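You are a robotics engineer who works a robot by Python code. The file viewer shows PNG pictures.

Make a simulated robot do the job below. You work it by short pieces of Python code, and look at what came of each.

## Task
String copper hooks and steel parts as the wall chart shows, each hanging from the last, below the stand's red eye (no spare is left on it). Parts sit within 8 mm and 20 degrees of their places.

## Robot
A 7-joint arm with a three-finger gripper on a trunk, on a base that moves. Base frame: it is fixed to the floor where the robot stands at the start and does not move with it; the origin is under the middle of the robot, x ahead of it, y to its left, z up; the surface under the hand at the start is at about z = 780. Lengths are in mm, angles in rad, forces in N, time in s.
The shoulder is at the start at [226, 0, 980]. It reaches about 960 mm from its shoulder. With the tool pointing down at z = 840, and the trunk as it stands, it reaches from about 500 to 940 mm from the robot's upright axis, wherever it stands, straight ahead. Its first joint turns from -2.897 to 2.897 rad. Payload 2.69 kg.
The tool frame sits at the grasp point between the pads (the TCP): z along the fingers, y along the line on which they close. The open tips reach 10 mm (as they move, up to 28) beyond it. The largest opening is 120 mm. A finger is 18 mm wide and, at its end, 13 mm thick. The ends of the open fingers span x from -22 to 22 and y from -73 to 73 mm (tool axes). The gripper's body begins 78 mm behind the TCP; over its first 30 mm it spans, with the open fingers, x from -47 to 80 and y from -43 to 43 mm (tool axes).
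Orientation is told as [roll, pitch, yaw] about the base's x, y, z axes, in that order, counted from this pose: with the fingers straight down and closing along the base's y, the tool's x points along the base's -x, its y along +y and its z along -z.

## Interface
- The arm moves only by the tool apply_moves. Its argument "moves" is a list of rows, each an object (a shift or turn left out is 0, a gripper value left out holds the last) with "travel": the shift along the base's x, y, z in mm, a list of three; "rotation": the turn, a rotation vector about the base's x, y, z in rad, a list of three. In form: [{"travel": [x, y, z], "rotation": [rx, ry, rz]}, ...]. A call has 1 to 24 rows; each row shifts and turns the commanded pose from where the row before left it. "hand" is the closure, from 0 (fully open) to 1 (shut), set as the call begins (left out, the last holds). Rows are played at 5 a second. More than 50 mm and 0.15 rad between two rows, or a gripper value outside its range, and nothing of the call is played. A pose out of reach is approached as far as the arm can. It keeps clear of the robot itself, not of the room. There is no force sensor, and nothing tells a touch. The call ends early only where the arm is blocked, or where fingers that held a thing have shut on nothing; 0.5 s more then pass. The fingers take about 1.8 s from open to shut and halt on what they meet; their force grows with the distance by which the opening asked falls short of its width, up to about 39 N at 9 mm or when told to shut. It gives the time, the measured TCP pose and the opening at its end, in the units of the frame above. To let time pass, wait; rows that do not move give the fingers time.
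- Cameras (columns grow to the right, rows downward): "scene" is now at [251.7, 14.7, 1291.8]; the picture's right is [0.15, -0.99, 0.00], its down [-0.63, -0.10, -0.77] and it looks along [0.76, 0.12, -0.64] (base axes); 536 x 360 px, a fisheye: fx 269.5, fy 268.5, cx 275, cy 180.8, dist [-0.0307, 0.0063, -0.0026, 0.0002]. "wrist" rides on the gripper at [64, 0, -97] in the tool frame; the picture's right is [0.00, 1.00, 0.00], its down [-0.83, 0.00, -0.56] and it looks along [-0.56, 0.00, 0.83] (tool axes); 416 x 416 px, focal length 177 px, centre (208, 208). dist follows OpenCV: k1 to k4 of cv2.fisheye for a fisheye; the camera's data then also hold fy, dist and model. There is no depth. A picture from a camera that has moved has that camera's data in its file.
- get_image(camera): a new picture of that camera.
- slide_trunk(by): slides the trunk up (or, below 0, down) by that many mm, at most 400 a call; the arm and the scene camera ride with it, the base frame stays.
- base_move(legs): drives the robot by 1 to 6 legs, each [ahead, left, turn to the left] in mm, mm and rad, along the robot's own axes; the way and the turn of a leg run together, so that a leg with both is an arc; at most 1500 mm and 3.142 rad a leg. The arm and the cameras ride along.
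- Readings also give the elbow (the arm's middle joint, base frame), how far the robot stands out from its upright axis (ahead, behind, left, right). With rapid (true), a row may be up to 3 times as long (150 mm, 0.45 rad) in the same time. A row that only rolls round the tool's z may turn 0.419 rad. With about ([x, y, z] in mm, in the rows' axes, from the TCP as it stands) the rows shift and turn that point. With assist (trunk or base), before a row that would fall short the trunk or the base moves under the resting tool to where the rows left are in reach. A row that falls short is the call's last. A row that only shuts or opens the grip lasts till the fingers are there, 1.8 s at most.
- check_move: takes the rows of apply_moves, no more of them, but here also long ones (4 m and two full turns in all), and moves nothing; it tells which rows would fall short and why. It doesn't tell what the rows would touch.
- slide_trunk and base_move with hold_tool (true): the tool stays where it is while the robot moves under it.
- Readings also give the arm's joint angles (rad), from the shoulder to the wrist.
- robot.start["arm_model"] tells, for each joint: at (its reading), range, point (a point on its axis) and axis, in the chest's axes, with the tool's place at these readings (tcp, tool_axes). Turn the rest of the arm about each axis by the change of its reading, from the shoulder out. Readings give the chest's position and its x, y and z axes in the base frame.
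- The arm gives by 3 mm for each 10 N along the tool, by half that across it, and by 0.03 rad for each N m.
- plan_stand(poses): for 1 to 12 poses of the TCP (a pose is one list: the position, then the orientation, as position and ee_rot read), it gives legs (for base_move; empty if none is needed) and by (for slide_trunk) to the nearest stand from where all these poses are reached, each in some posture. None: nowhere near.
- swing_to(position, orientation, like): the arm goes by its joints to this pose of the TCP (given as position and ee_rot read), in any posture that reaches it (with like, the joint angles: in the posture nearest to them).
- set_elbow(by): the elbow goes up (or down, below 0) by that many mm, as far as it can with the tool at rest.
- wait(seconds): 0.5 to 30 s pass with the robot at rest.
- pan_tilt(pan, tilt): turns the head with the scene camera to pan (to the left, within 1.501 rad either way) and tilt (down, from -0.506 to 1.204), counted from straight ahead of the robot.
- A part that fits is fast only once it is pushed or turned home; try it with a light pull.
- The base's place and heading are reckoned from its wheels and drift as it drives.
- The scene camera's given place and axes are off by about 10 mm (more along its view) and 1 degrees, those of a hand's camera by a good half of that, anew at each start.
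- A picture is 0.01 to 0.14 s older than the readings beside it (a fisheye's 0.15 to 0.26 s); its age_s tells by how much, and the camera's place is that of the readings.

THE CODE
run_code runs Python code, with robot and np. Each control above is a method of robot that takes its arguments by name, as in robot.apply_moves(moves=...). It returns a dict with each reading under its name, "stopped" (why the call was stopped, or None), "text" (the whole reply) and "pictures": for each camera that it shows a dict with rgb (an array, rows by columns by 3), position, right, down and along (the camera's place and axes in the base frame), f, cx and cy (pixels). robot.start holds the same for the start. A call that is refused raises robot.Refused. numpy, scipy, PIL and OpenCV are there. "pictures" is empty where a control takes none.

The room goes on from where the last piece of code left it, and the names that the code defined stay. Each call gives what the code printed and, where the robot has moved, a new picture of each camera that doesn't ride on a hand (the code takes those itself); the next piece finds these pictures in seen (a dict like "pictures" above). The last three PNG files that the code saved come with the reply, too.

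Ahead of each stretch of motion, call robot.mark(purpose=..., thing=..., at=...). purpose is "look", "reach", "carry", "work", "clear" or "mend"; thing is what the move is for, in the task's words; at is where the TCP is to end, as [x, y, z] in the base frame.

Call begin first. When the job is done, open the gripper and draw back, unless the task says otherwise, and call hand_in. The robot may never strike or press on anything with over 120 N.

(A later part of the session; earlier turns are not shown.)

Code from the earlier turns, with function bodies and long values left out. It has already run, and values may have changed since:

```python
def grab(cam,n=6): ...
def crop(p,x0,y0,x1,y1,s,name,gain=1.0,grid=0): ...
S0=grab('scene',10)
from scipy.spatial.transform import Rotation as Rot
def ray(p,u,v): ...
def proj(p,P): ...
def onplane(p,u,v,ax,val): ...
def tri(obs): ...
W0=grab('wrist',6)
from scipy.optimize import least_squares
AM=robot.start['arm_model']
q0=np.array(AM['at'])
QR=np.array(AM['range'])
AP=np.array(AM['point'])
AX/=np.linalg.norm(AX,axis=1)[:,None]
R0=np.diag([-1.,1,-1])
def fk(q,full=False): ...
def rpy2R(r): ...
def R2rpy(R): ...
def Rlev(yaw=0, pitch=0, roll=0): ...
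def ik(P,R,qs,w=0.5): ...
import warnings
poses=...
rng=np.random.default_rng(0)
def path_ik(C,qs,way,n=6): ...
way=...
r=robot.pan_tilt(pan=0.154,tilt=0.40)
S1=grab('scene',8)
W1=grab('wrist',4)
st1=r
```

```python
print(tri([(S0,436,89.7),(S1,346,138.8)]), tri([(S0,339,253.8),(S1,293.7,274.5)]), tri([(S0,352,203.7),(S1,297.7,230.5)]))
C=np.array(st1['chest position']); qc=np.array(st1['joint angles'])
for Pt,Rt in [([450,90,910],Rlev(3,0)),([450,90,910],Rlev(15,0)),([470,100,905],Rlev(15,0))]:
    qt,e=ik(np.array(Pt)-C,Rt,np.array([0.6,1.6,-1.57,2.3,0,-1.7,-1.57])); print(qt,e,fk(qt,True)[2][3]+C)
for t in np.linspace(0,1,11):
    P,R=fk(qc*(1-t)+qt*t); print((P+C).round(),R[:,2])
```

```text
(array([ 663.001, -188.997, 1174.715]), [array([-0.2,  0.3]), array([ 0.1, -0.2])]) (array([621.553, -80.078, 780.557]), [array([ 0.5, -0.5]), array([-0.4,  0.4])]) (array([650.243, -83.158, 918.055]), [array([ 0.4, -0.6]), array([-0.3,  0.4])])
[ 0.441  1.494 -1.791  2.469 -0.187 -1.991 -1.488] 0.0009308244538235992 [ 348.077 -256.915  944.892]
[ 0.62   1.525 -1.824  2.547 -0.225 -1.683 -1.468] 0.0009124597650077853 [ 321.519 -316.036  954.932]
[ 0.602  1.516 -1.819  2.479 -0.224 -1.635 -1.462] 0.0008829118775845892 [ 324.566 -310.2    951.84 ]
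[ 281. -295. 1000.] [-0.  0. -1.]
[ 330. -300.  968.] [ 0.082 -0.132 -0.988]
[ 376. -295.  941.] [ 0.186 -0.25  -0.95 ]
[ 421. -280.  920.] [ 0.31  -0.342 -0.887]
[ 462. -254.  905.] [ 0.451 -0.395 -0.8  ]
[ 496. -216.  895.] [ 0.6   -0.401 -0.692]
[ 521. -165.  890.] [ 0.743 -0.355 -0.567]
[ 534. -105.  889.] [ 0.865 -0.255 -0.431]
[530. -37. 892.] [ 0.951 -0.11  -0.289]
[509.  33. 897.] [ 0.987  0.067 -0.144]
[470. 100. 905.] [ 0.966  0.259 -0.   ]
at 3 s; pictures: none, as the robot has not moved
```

```python
Pt,Rt=[445,130,905],Rlev(18,0)
qt,e=ik(np.array(Pt)-C,Rt,np.array([0.5,1.7,-1.8,2.4,0,-1.7,-1.5])); print(qt,e,fk(qt,True)[2][3]+C)
print(max((fk(qc*(1-t)+qt*t)[0]+C)[0] for t in np.linspace(0,1,21)))
robot.mark(purpose='reach',thing='copper hook',at=Pt)
r=robot.swing_to(position=Pt,orientation=list(map(float,R2rpy(Rt))),like=list(map(float,qt))); print(r['text'])
V=[]
def snap(r,n=4):
    p=grab('wrist',n); p['P']=np.array(r['position'],float); p['R']=rpy2R(r['ee_rot']); p['g']=r['grip_width']; p['q']=r['joint angles']; p['chest']=r['chest position']; V.append(p); print('view',len(V)-1); return p
p=snap(r); crop(p,0,0,416,416,3,'a.png',1.1,20)
print(p['R'].T@(p['position']-p['P']),p['R'].T@p['right'],p['R'].T@p['along'])
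```

```text
[ 0.486  1.616 -1.858  2.494 -0.176 -1.706 -1.361] 0.0005530160190259522 [ 343.535 -273.349  986.348]
523.2264628864301
t: 7.0
position: [444.8, 129.1, 904.9]
ee_rot: [2.896, 1.568, 0.066]
grip_width: 119.9
joint angles: [0.494, 1.604, -1.857, 2.496, -0.185, -1.707, -1.372]
elbow: [344.9, -273.4, 981.7]
trunk travel left (down, up): [-557.0, 56.0]
robot x, y, heading: [-217.6, -133.8, 0.002]
stands out: [694.0, 306.0, 335.0, 306.0]
chest position: [-90.8, -135.1, 980.7]
chest axes: [[1.0, 0.002, 0.0001], [-0.002, 1.0, 0.0], [-0.0001, 0.0, 1.0]]
head pan, tilt: [0.154, 0.401]
view 0
[ 63.96   -1.992 -95.195] [ 0.004  1.    -0.003] [-0.556  0.004  0.831]
at 7 s; pictures: scene, a.png
```

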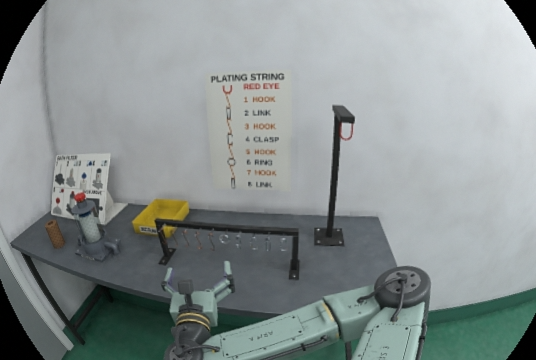

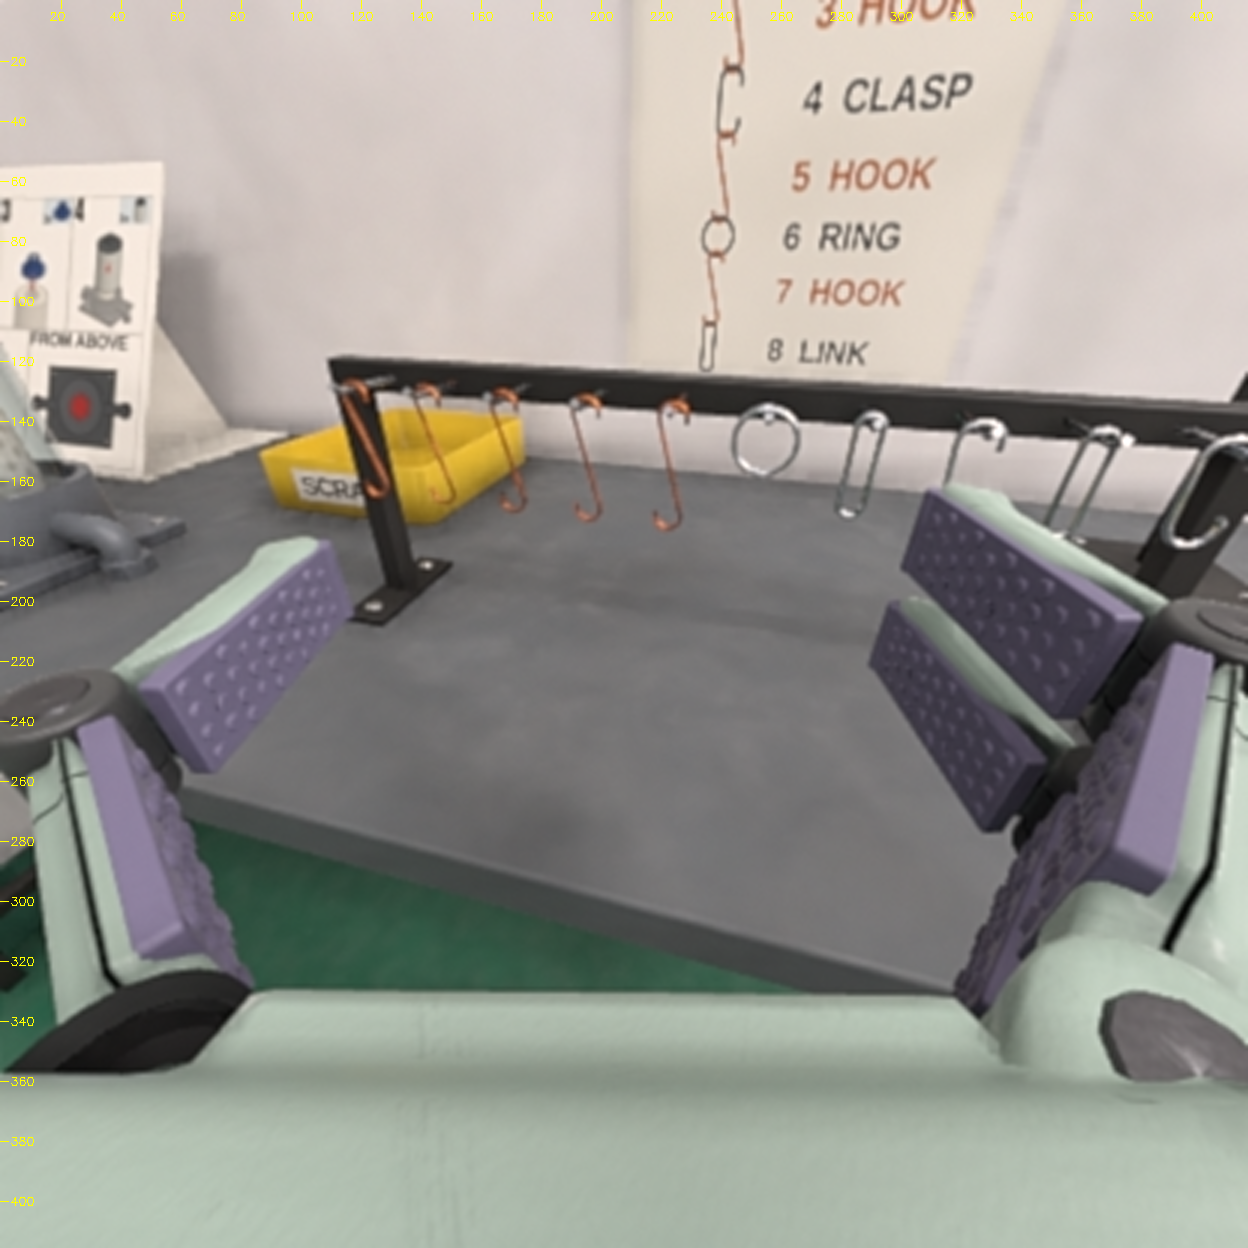

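```python
crop(p,100,110,240,190,10,'a.png',1.1,10)
crop(p,235,115,416,200,8,'b.png',1.1,10)
crop(p,215,0,265,130,9,'c.png',1.1,10)
```

```text
at 7 s; pictures: a.png, b.png, c.png
```

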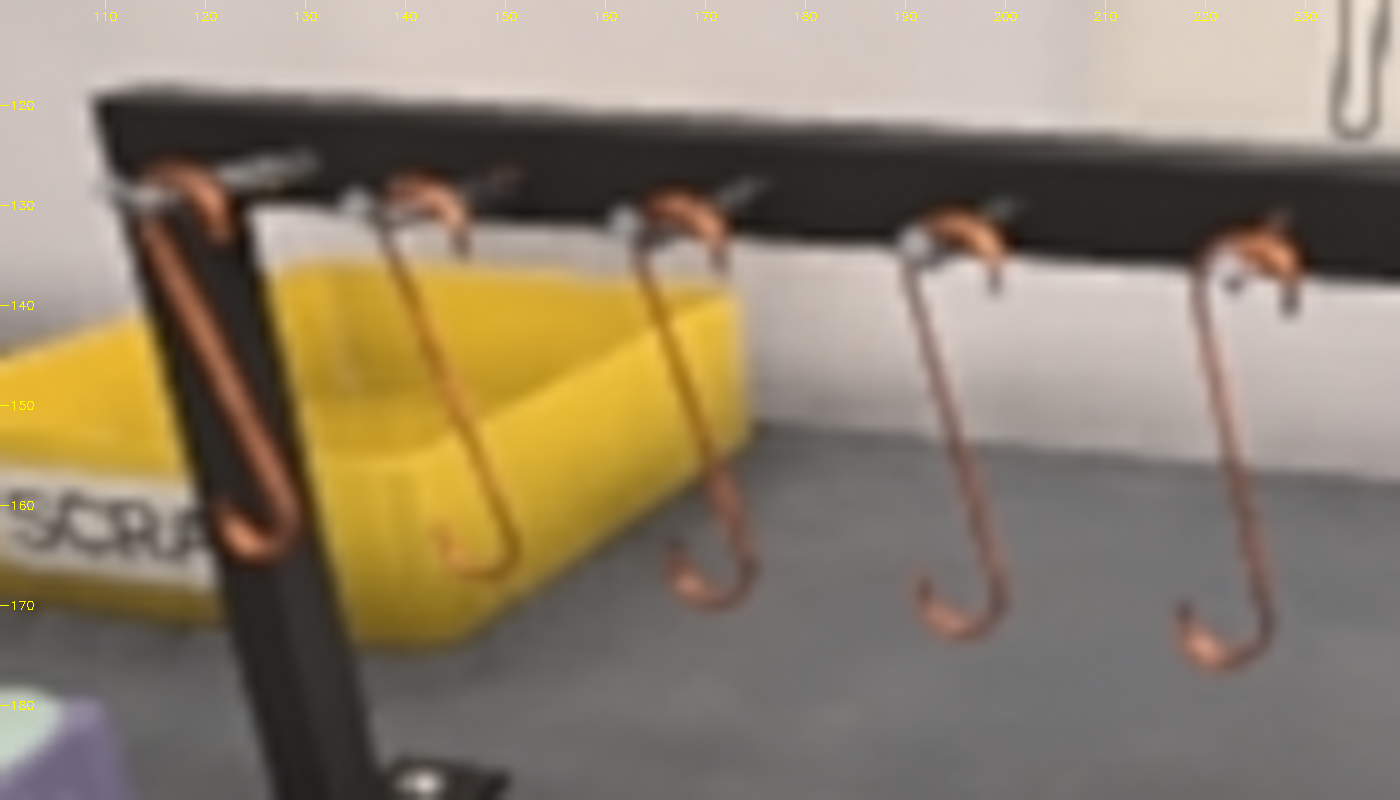

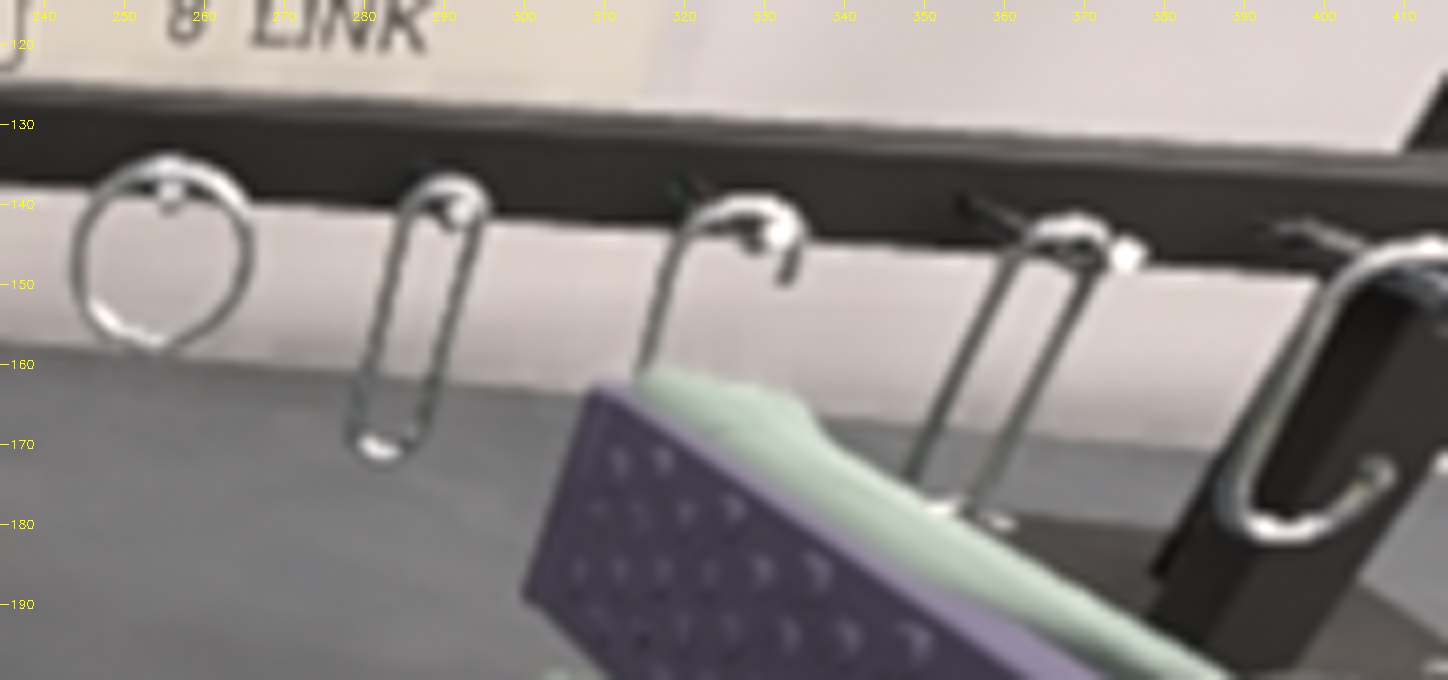

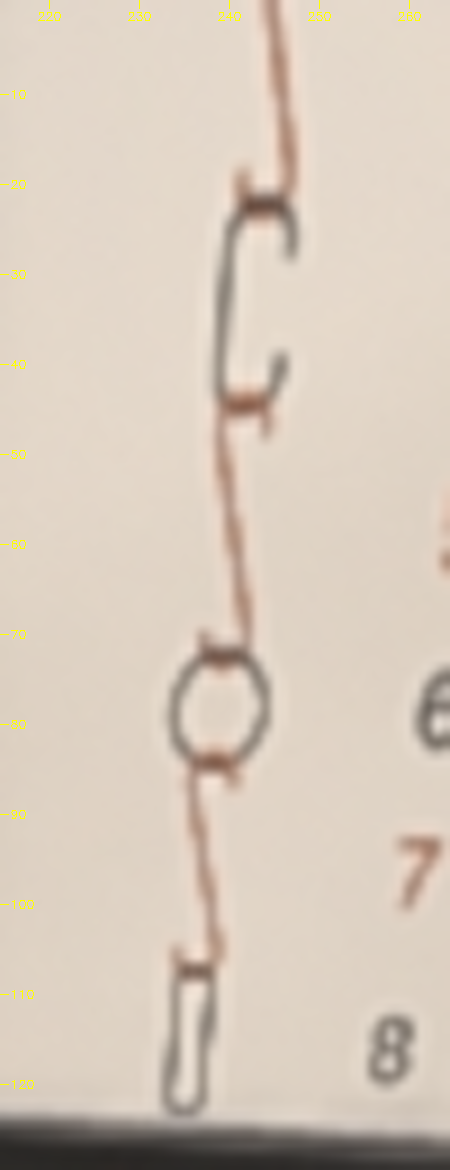

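```python
print(onplane(p,124.3,201.7,2,785),onplane(p,141.7,188,2,785))
print(tri([(p,223.5,133.5),(S0,233,209.5)]))
cur={'P':np.array(Pt,float),'R':Rt}
last=r
def rows_for(way,step=30,rstep=0.12,ease=True):
    rows=[];P,R=cur['P'],cur['R']
    for w in way:
        P2,R2=np.array(w[0],float),w[1]; stp=w[2] if len(w)>2 else step
        rv=Rot.from_matrix(R2@R.T).as_rotvec(); d=P2-P
        n=int(max(1,np.ceil(np.linalg.norm(d)/stp),np.ceil(np.linalg.norm(rv)/rstep)))
        rows+=[{'travel':list(map(float,d/n)),'rotation':list(map(float,rv/n))}]*n
        P,R=P2,R2
    return rows,P,R
def go(way,hand=None,step=30,rstep=0.12,pad=0,quiet=False):
    global last
    rows,P,R=rows_for(way,step,rstep); rows+=[{'travel':[0,0,0]}]*pad
    assert len(rows)<=24,len(rows)
    kw={} if hand is None else {'hand':float(hand)}
    r=robot.apply_moves(moves=rows,**kw); cur['P'],cur['R']=P,R; last=r
    e=np.array(r['position'])-P; er=Rot.from_matrix(rpy2R(r['ee_rot'])@R.T).as_rotvec()
    print('t',r['t'],'pos',r['position'],'err',e.round(1),er.round(3),'grip',r['grip_width'],'stopped',r['stopped'],'q',r['joint angles'],'elbow',r['elbow'],'chest',r['chest position'])
    if r['stopped']: print(r['text']); cur['P']=np.array(r['position'],float); cur['R']=rpy2R(r['ee_rot'])
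    return r
robot.mark(purpose='reach',thing='copper hook',at=[525,152,890])
r=go([([525,152,890],Rlev(3,0))],hand=0.78,step=13)
p=snap(r); crop(p,0,0,416,416,3,'a.png',1.1,20)
print(p['R'].T@(p['position']-p['P']),p['R'].T@p['right'],p['R'].T@p['along'])
```

```text
[587.125 348.644 785.   ] [648.037 351.373 785.   ]
(array([594.762, 153.576, 920.984]), [array([2.8, 0.7]), array([-1.9, -0.2])])
t 9.0 pos [523.4, 151.6, 890.6] err [-1.6 -0.4  0.6] [-0.001 -0.004 -0.002] grip 25.7 stopped None q [0.311, 1.531, -1.806, 2.162, -0.126, -1.817, -1.395] elbow [361.5, -209.3, 959.0] chest [-90.7, -135.1, 980.6]
view 1
[ 63.034  -0.083 -96.297] [0.003 1.    0.003] [-0.555 -0.001  0.832]
at 9 s; pictures: scene, a.png
```

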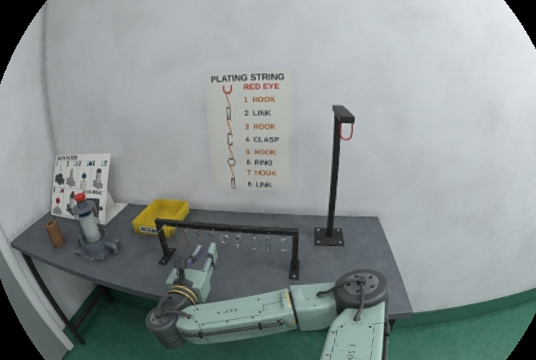

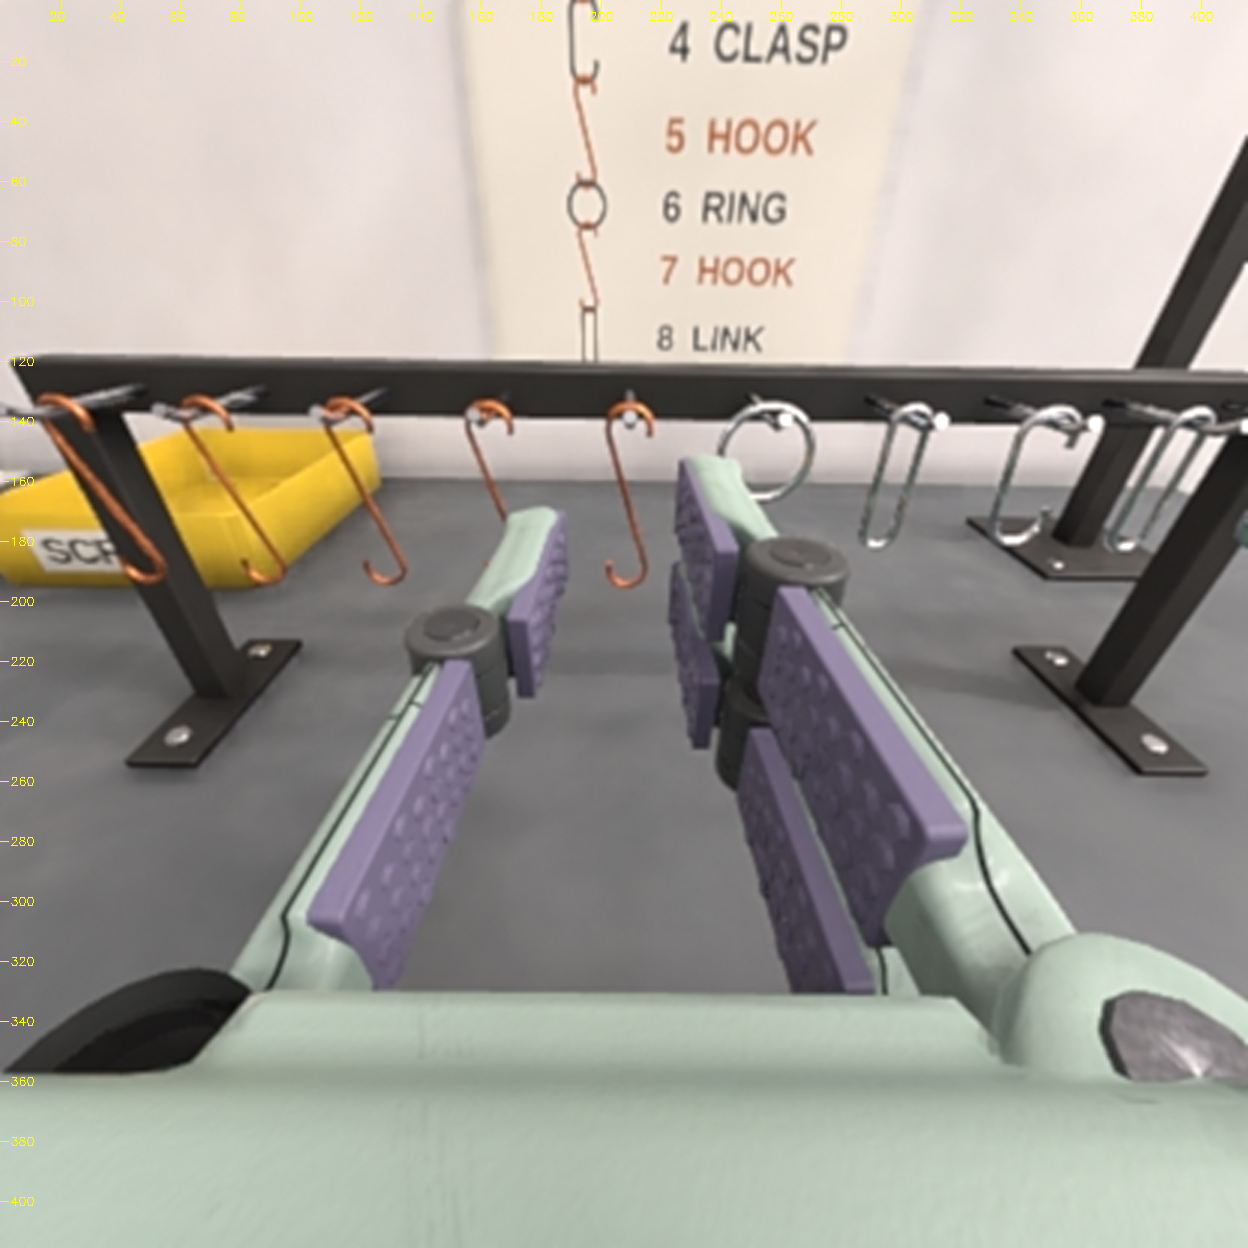

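```python
V[0]['Pc'],V[0]['Rc']=np.array([445,130,905.]),Rlev(18,0); V[1]['Pc'],V[1]['Rc']=cur['P'],cur['R']
def snap(r=None,n=4):
    r=r or last
    p=grab('wrist',n); p['P']=np.array(r['position'],float); p['R']=rpy2R(r['ee_rot']); p['g']=r['grip_width']; p['q']=r['joint angles']; p['chest']=r['chest position']; p['Pc']=cur['P'].copy(); p['Rc']=cur['R'].copy(); V.append(p); print('view',len(V)-1); return p
for v in V: print(v['Rc'].T@(v['position']-v['Pc']),v['Rc'].T@v['right'],v['Rc'].T@v['along'])
print(R0.T@(W0['position']-robot.start['position']),R0.T@(W1['position']-st1['position']))
crop(p,150,110,290,260,8,'a.png',1.1,10)
crop(p,0,105,150,265,8,'b.png',1.1,10)
crop(p,266,105,416,265,8,'c.png',1.1,10)
```

```text
[ 63.6    -1.486 -95.831] [ 0.004  1.    -0.005] [-0.553  0.007  0.833]
[ 63.3    -0.036 -98.133] [0.005 1.    0.001] [-0.553  0.002  0.833]
[ 62.8  -1.1 -96.9] [ 65.   -0.2 -98.3]
at 9 s; pictures: a.png, b.png, c.png
```

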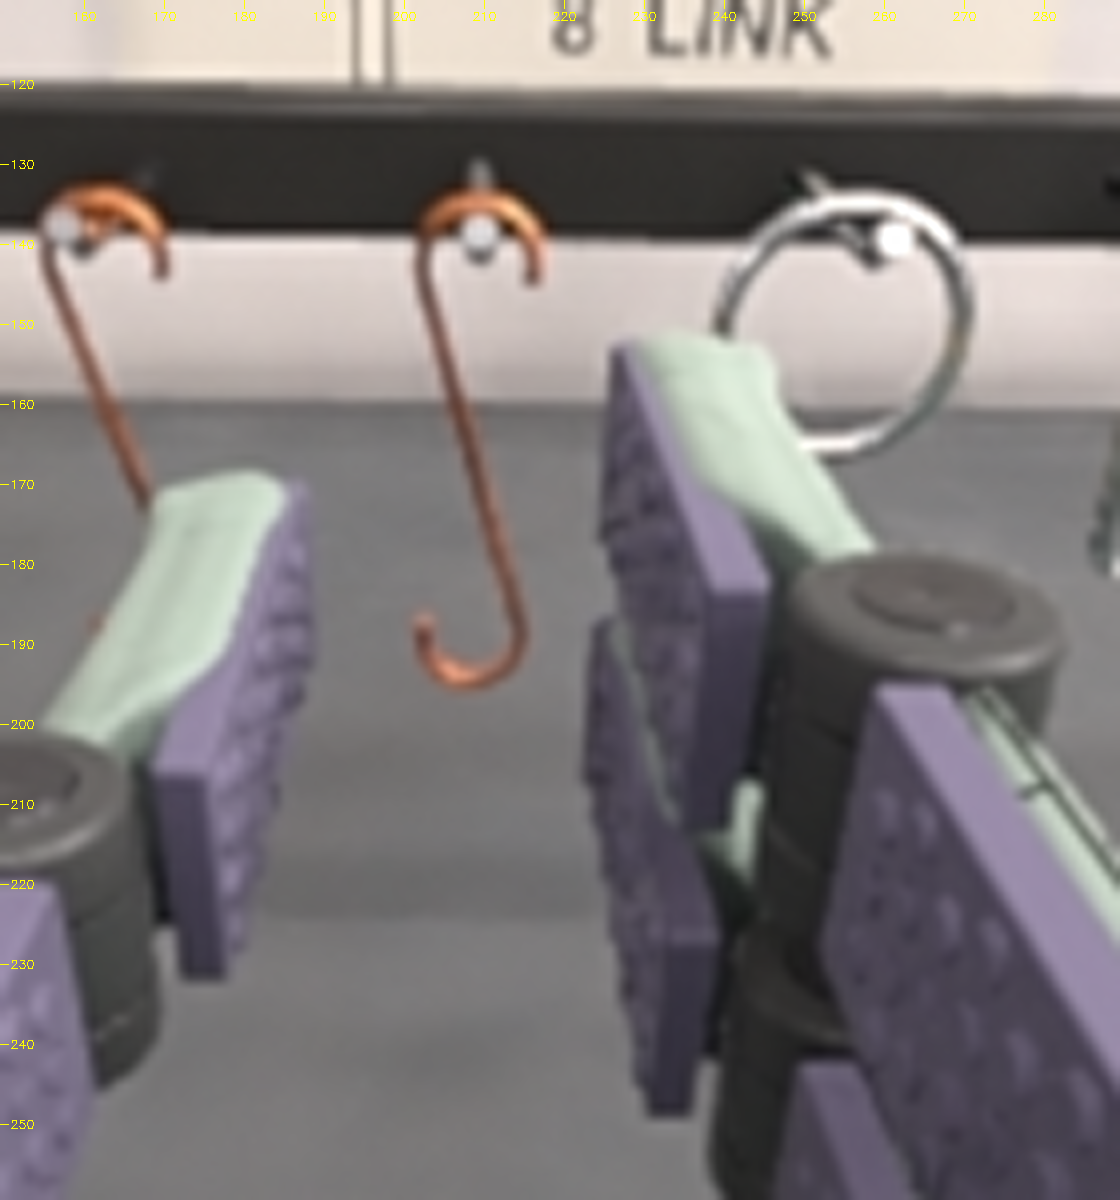

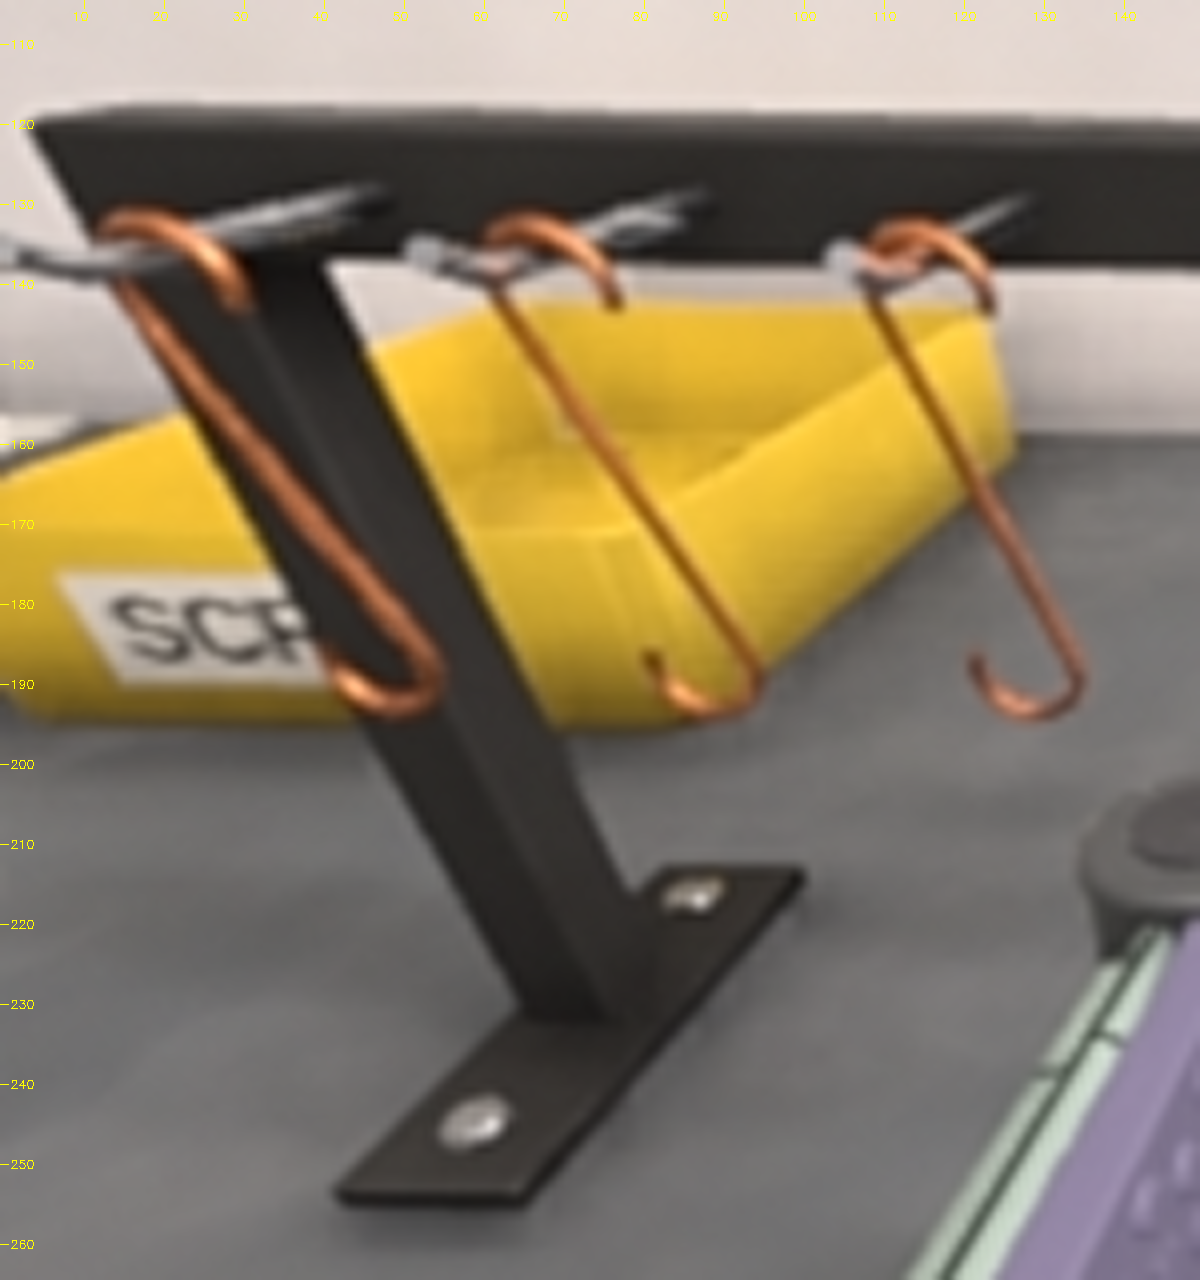

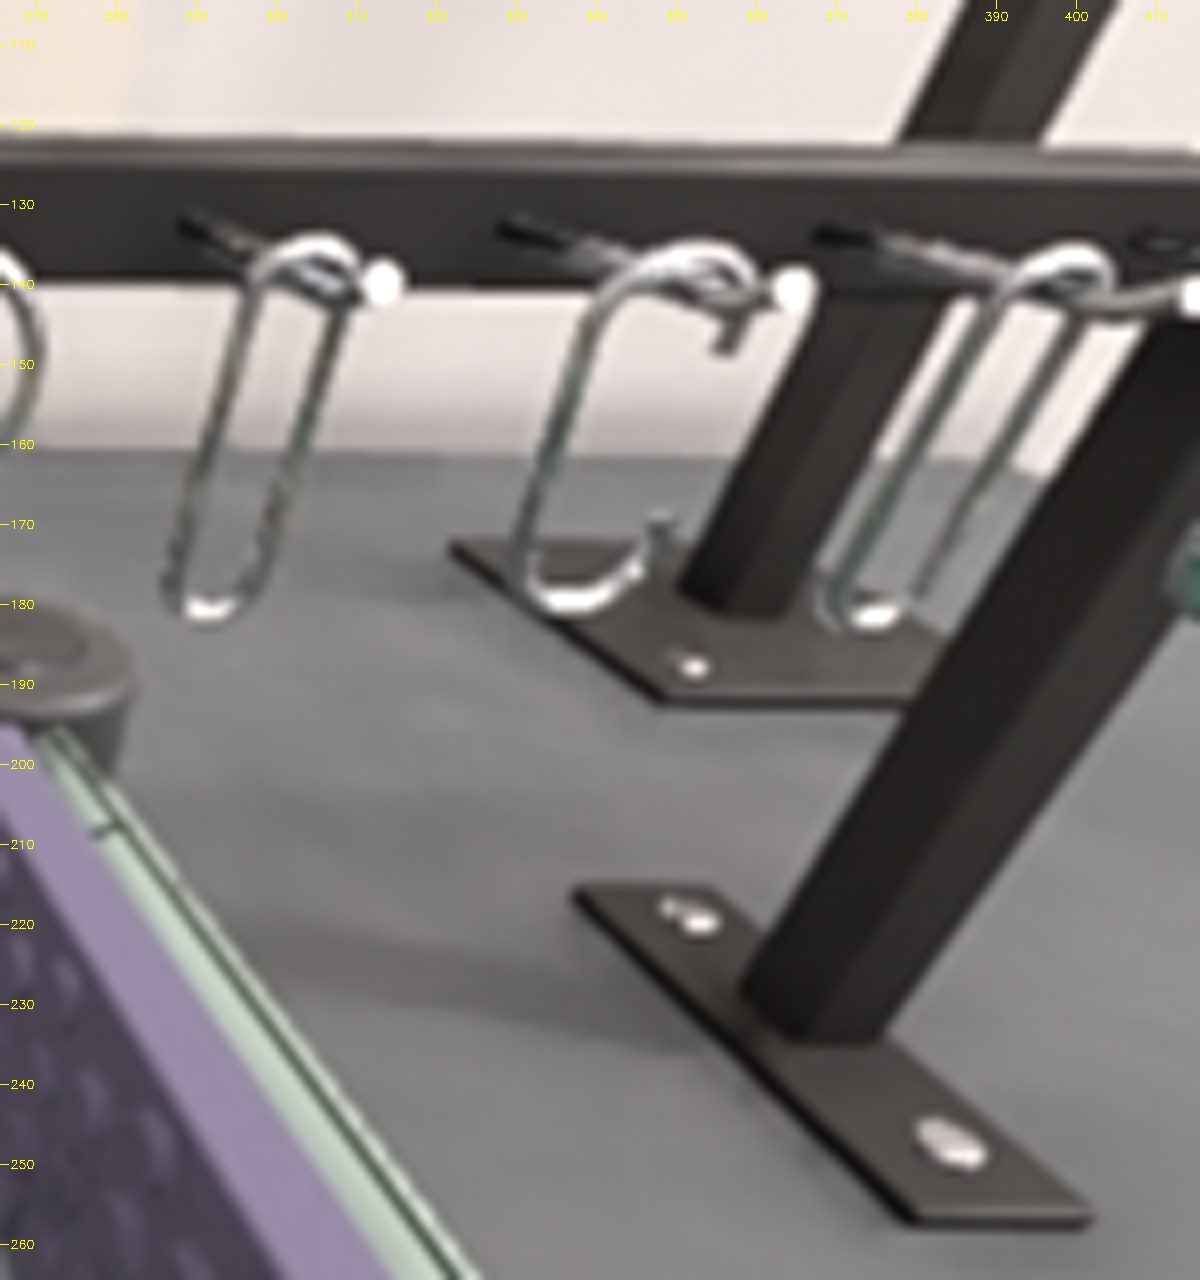

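```python
crop(V[0],30,150,170,270,9,'a.png',1.1,10)
crop(V[0],275,150,400,285,9,'b.png',1.1,10)
crop(W1,160,220,320,340,8,'c.png',1.1,10)
```

```text
at 9 s; pictures: a.png, b.png, c.png
```

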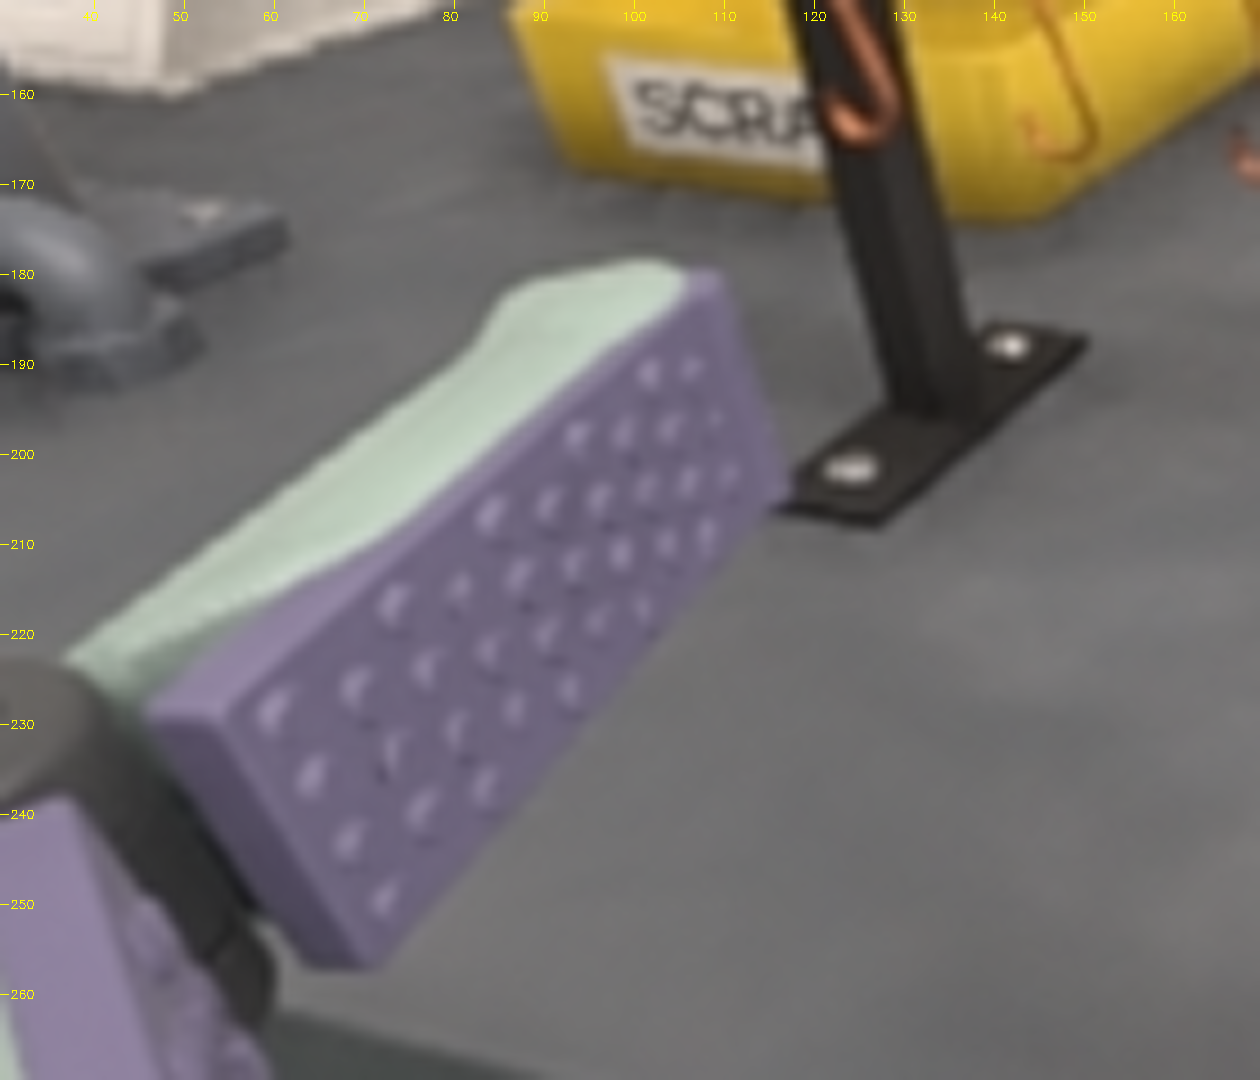

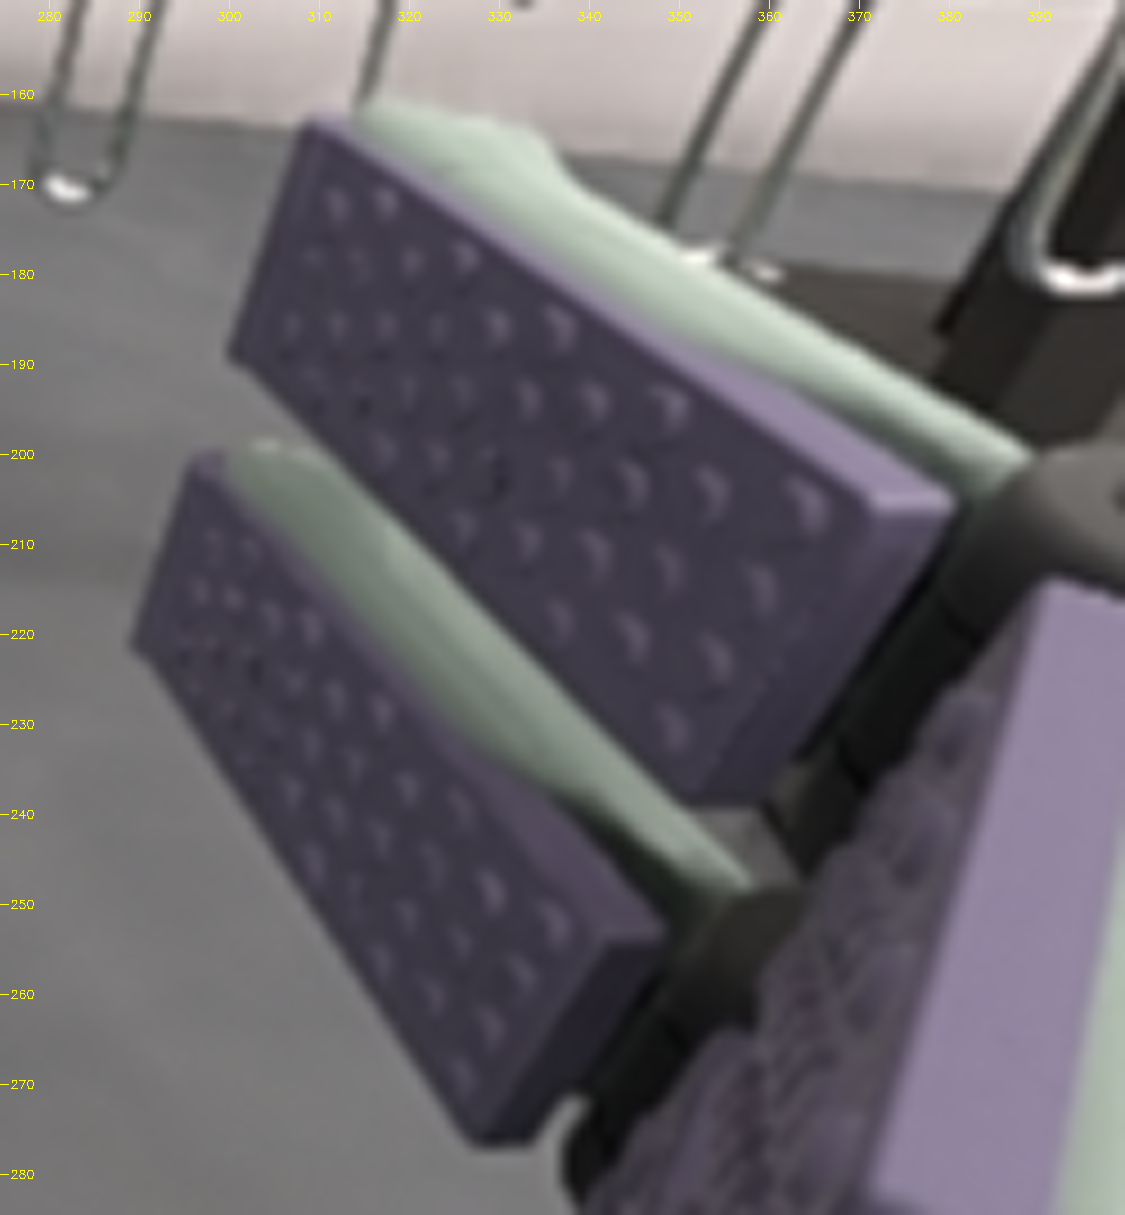

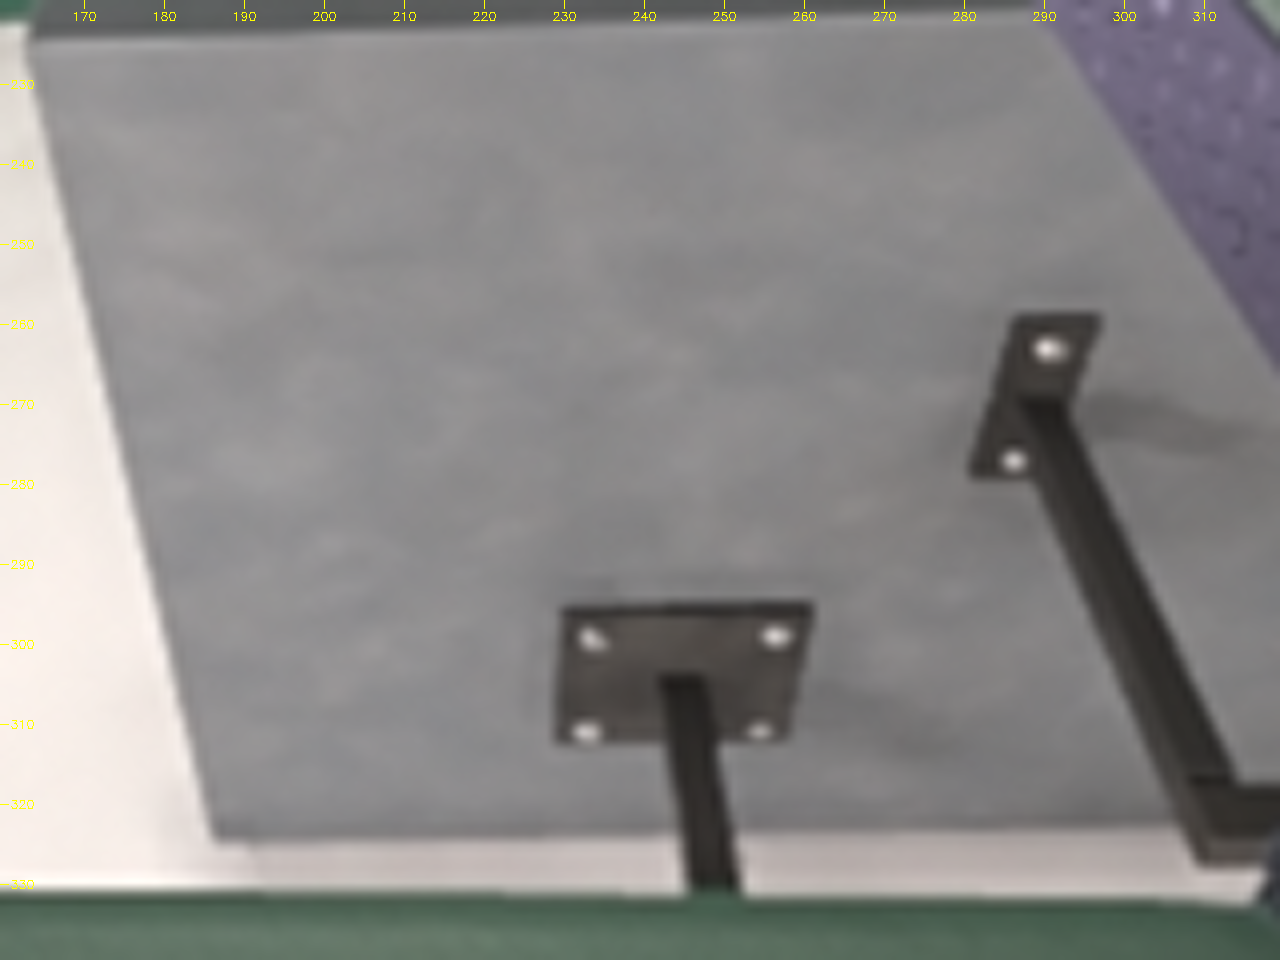

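```python
a0=np.arcsin(0.555); MR0=np.array([[0,1,0],[-np.cos(a0),0,-np.sin(a0)],[-np.sin(a0),0,np.cos(a0)]]).T; MP0=np.array([64,0,-97.])
for w,s in((W0,robot.start),(W1,st1)):
    w['P']=np.array(s['position'],float); w['R']=rpy2R(s['ee_rot']); w['Pc']=w['P']; w['Rc']=w['R']
def toolpose(v):
    Rc=np.array([v['right'],v['down'],v['along']]).T; Ra=Rc@MR0.T
    R=Rot.from_matrix([Ra,v['R'],v['Rc']]).mean(weights=[1,1,0.5]).as_matrix()
    P=(v['position']-R@MP0+v['P']+v['Pc'])/3
    return P,R
VW=lambda k:{'W0':W0,'W1':W1}[k] if isinstance(k,str) else V[k]
OBS={ 'rlf':{0:(124,201.6),1:(58.7,244.7)},'rlb':{0:(141.5,187.9),1:(86,216.3)},
 'rrf':{1:(384.3,247.3),'W0':(255.3,190.5),'W1':(290.8,263)},'rrb':{1:(351.8,218.8),'W0':(252.2,215.2),'W1':(286.2,277)},
 'sfl':{1:(351.7,187.5),'W0':(219,251.2),'W1':(256.3,299),0:(359.3,179.7)},'sfr':{'W0':(190.3,252),'W1':(233.5,299.3)},'sbl':{'W0':(219.5,270),'W1':(254.3,310.8)},'sbr':{'W0':(193,270.4),'W1':(232.8,311)},
 'barL':{0:(108.6,119),1:(2.8,119.8)},'barR':{'W0':(269.5,251.3),'W1':(310.3,324)},
 'h5t':{0:(228.5,140.4),1:(216,144.2)},'h5b':{0:(217.8,170.3),1:(202.3,187)},
 'h4t':{0:(199,138.4),1:(169.6,143.6)},'h3t':{0:(171.5,136.3),1:(123.2,143)},'h3b':{0:(166.8,164.2),1:(121.3,186.7)},
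 'h2t':{0:(145.9,134.8),1:(76.6,142.4)},'h2b':{0:(143.4,162),1:(80.8,186.5)},'h1t':{0:(121.8,133),1:(29.9,142.2)},
 'c1t':{0:(332.5,149.3),1:(356,148.2)},'l1b':{0:(282,171.2),1:(291.5,181.2)},'ringb':{0:(253,157.8),1:(252.8,165.6)},
 'p3':{0:(161.7,131.6),1:(104.6,137)},'p2':{0:(135,129.8),1:(52.2,136)},'p4':{0:(191,133.7),1:(157.2,137.8)},'p6':{0:(255.6,138.3),1:(261.3,139.4)},'p7':{0:(292.2,140.6),1:(313.3,139.9)},'p8':{0:(331.7,143.3),1:(364.6,140.7)},
 'lab':{0:(96.3,155.5),1:(6.3,176)},'lab2':{0:(99.7,165.7),1:(15,190.2)},'ch_ring':{0:(238.8,78.2),1:(195.2,67.8)},'ch_cb':{0:(242.2,44.3),1:(194.3,25.8)},
 'tc':{'W0':(67.5,121.5),'W1':(162.7,224.5)}}
LEVEL=[['rlf','rlb','rrf','rrb'],['sfl','sfr','sbl','sbr'],['barL','barR'],['h5t','h4t','h3t','h2t','h1t'],['p2','p3','p4','p6','p7','p8']]
# finger obs: (state, finger(-1 thumb,0 lower,1 upper), edge(+1 top), back(0/1), u,v)
FO=[(0,-1,1,0,109.8,180.3),(0,-1,-1,0,117.7,204.3),(0,-1,1,1,53.8,229.3),(0,-1,-1,1,71.3,257.3),(0,1,1,0,308,162.5),(0,1,-1,0,299.6,189.3),(0,1,1,1,371.8,206),(0,1,-1,1,350,239.5),(0,0,1,0,296,200),(0,0,-1,0,288.7,221.3),(0,0,1,1,342,254),(0,0,-1,1,327,277.3),
(1,-1,1,0,187.8,170),(1,-1,1,1,175.5,206.3),(1,-1,-1,1,177.7,232),(1,1,1,0,225.8,152.3),(1,1,-1,0,224.3,176),(1,1,1,1,238.2,183.3),(1,1,-1,1,235,214),(1,0,1,0,223.5,187.3),(1,0,-1,0,222.3,207.5),(1,0,1,1,233,227),(1,0,-1,1,230.3,249.2)]
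def pr(Pc): return np.array([207.5+177.3*Pc[0]/Pc[2],207.5+177.3*Pc[1]/Pc[2]])
def BA(verbose=True):
    global MR,MP,PTS,FG
    keys=sorted({k for o in OBS.values() for k in o},key=str); names=list(OBS)
    TP={k:toolpose(VW(k)) for k in keys}
    X0=np.array([tri([(VW(k),*uv) for k,uv in OBS[n].items()])[0] for n in names])
    x0=np.r_[np.zeros(6),[9,13,10,27,30,60,13],np.zeros(6*len(keys)),X0.ravel()]
    def un(x):
        mp=MP0+x[:3]; mr=Rot.from_rotvec(x[3:6]).as_matrix()@MR0; D=x[13:13+6*len(keys)].reshape(-1,6); X=x[13+6*len(keys):].reshape(-1,3)
        T={k:(TP[k][0]+D[i,:3],Rot.from_rotvec(D[i,3:]).as_matrix()@TP[k][1]) for i,k in enumerate(keys)}
        return mp,mr,D,X,T
    def f(x,show=False):
        mp,mr,D,X,T=un(x); hw,fo,z0,z1,L,g0,g1=x[6:13]
        res=[x[:3]/5,x[3:6]/0.01,[(hw-9)/.5,(fo-13)/.5,(z0-10)/.7,(z1-27)/2,(g0-60)/.5,(g1-13)/.5]]
        for i,k in enumerate(keys): res+=[D[i,:3]/(np.array([4,4,.6]) if k=='W0' else .6),D[i,3:]/(np.array([.002,.002,.006]) if k=='W0' else .002)]
        for j,n in enumerate(names):
            for k,uv in OBS[n].items():
                P,R=T[k]; e=pr(mr.T@(R.T@(X[j]-P)-mp))-uv; res.append(e/0.4)
                if show and np.abs(e).max()>0.6: print(n,k,e)
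        for g in LEVEL:
            z=np.array([X[names.index(n),2] for n in g]); res.append((z-z.mean())/0.3)
        for s,fi,ed,bk,u,v in FO:
            Pt=np.array([{-1:0,0:-fo,1:fo}[fi]+ed*hw,(-1 if fi<0 else 1)*(g0,g1)[s],(z0,z1)[s]-bk*L]); e=pr(mr.T@(Pt-mp))-[u,v]; res.append(e/0.6)
            if show and np.abs(e).max()>0.8: print('F',s,fi,ed,bk,e)
        return np.concatenate(res)
    s=least_squares(f,x0,loss='soft_l1',f_scale=2,x_scale='jac'); MP,MR,D,X,T=un(s.x); f(s.x,verbose)
    sd=np.sqrt(np.diag(np.linalg.pinv(s.jac.T@s.jac)))
    print('mount',MP,s.x[3:6],'sd',sd[:6],'fing',s.x[6:13]); PTS=dict(zip(names,X))
    for k in keys: VW(k)['T']=T[k]
    if verbose:
        print(dict(zip(keys,D)))
        for j,n in enumerate(names): print(n,X[j].round(1),sd[13+6*len(keys)+3*j:][:3].round(1))
BA()
```

```text
sfl 1 [-1.624 -0.48 ]
sfl 0 [10.194 12.967]
F 0 -1 1 0 [-1.081 -0.312]
F 0 -1 -1 0 [-1.602 -1.004]
F 0 -1 -1 1 [0.201 1.686]
F 0 1 -1 0 [ 0.427 -1.126]
F 0 0 -1 0 [ 0.623 -1.383]
F 0 0 1 1 [-0.908 -0.009]
F 1 -1 1 0 [-1.653 -0.011]
F 1 -1 1 1 [1.446 0.006]
F 1 -1 -1 1 [1.771 0.833]
F 1 1 1 0 [1.58  0.053]
F 1 1 -1 0 [1.278 0.032]
F 1 1 -1 1 [-0.819 -0.071]
F 1 0 1 0 [ 1.27  -0.641]
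F 1 0 -1 0 [ 1.018 -1.756]
mount [ 55.542  -0.432 -92.349] [-0.006  0.006 -0.015] sd [0.467 0.36  1.185 0.003 0.002 0.002] fing [ 8.506 12.775  9.061 27.123 47.214 60.282 14.122]
{0: array([-2.708,  0.185, -0.305,  0.   , -0.   , -0.005]), 1: array([ 1.267, -0.332, -0.067,  0.002,  0.002,  0.003]), 'W0': array([-2.653, -3.027,  0.132, -0.001, -0.   ,  0.001]), 'W1': array([ 0.291,  0.203,  0.236,  0.001, -0.002,  0.   ])}
rlf [578.6 331.7 787. ] [2.  2.3 1.4]
rlb [636.5 334.5 787. ] [2.5 2.5 1.4]
rrf [599.9 -66.4 787.1] [1.7 1.1 1.4]
rrb [658.6 -63.2 787.1] [2.  1.1 1.4]
sfl [ 769.  -127.5  787.8] [3.1 1.5 1.9]
sfr [ 772.  -198.9  787.7] [3.3 1.7 1.9]
sbl [ 840.8 -122.7  787.8] [3.8 1.8 1.9]
sbr [ 843.1 -194.2  787.7] [3.9 1.8 1.9]
barL [601.1 339.6 921. ] [5.2 5.8 1.1]
barR [623.8 -73.4 921. ] [1.9 1.5 1.1]
h5t [589.5 146.7 907.6] [3.7 0.7 1.1]
h5b [590.3 158.6 865.8] [4.8 0.9 2.3]
h4t [587.  186.  907.6] [3.9 1.3 1.1]
h3t [584.6 225.  907.6] [4.  2.2 1.1]
h3b [578.2 233.4 869.4] [6.8 4.1 3.3]
h2t [581.7 263.3 907.6] [4.  3.1 1.1]
h2b [578.8 273.3 867.8] [6.4 5.4 3.2]
h1t [578.4 300.9 907.6] [3.9 3.9 1.1]
c1t [595.3  25.8 906.3] [3.4 2.1 1.1]
l1b [590.9  73.9 875.2] [3.5 1.3 1.6]
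ringb [589.8 112.7 889.4] [3.8 0.8 1.5]
p3 [568.2 229.6 915.8] [3.8 2.3 0.9]
p2 [566.3 268.1 915.8] [3.8 3.3 0.9]
p4 [570.5 190.7 915.7] [3.5 1.4 0.9]
p6 [574.6 112.8 915.7] [3.  0.7 0.9]
p7 [577.3  73.2 915.8] [3.  1.2 0.9]
p8 [579.7  33.7 915.7] [3.  1.8 0.9]
lab [694.5 496.3 820.9] [11.7 15.1  5.2]
lab2 [687.4 488.  798.1] [11.4 14.7  6.1]
ch_ring [1000.4  206.6  993.9] [34.9  4.7  3. ]
ch_cb [ 992.4  205.5 1067.9] [28.6  3.9  5.9]
tc [ 485.7 -389.6  772.1] [2.1 1.8 2.6]
at 9 s; pictures: none, as the robot has not moved
```

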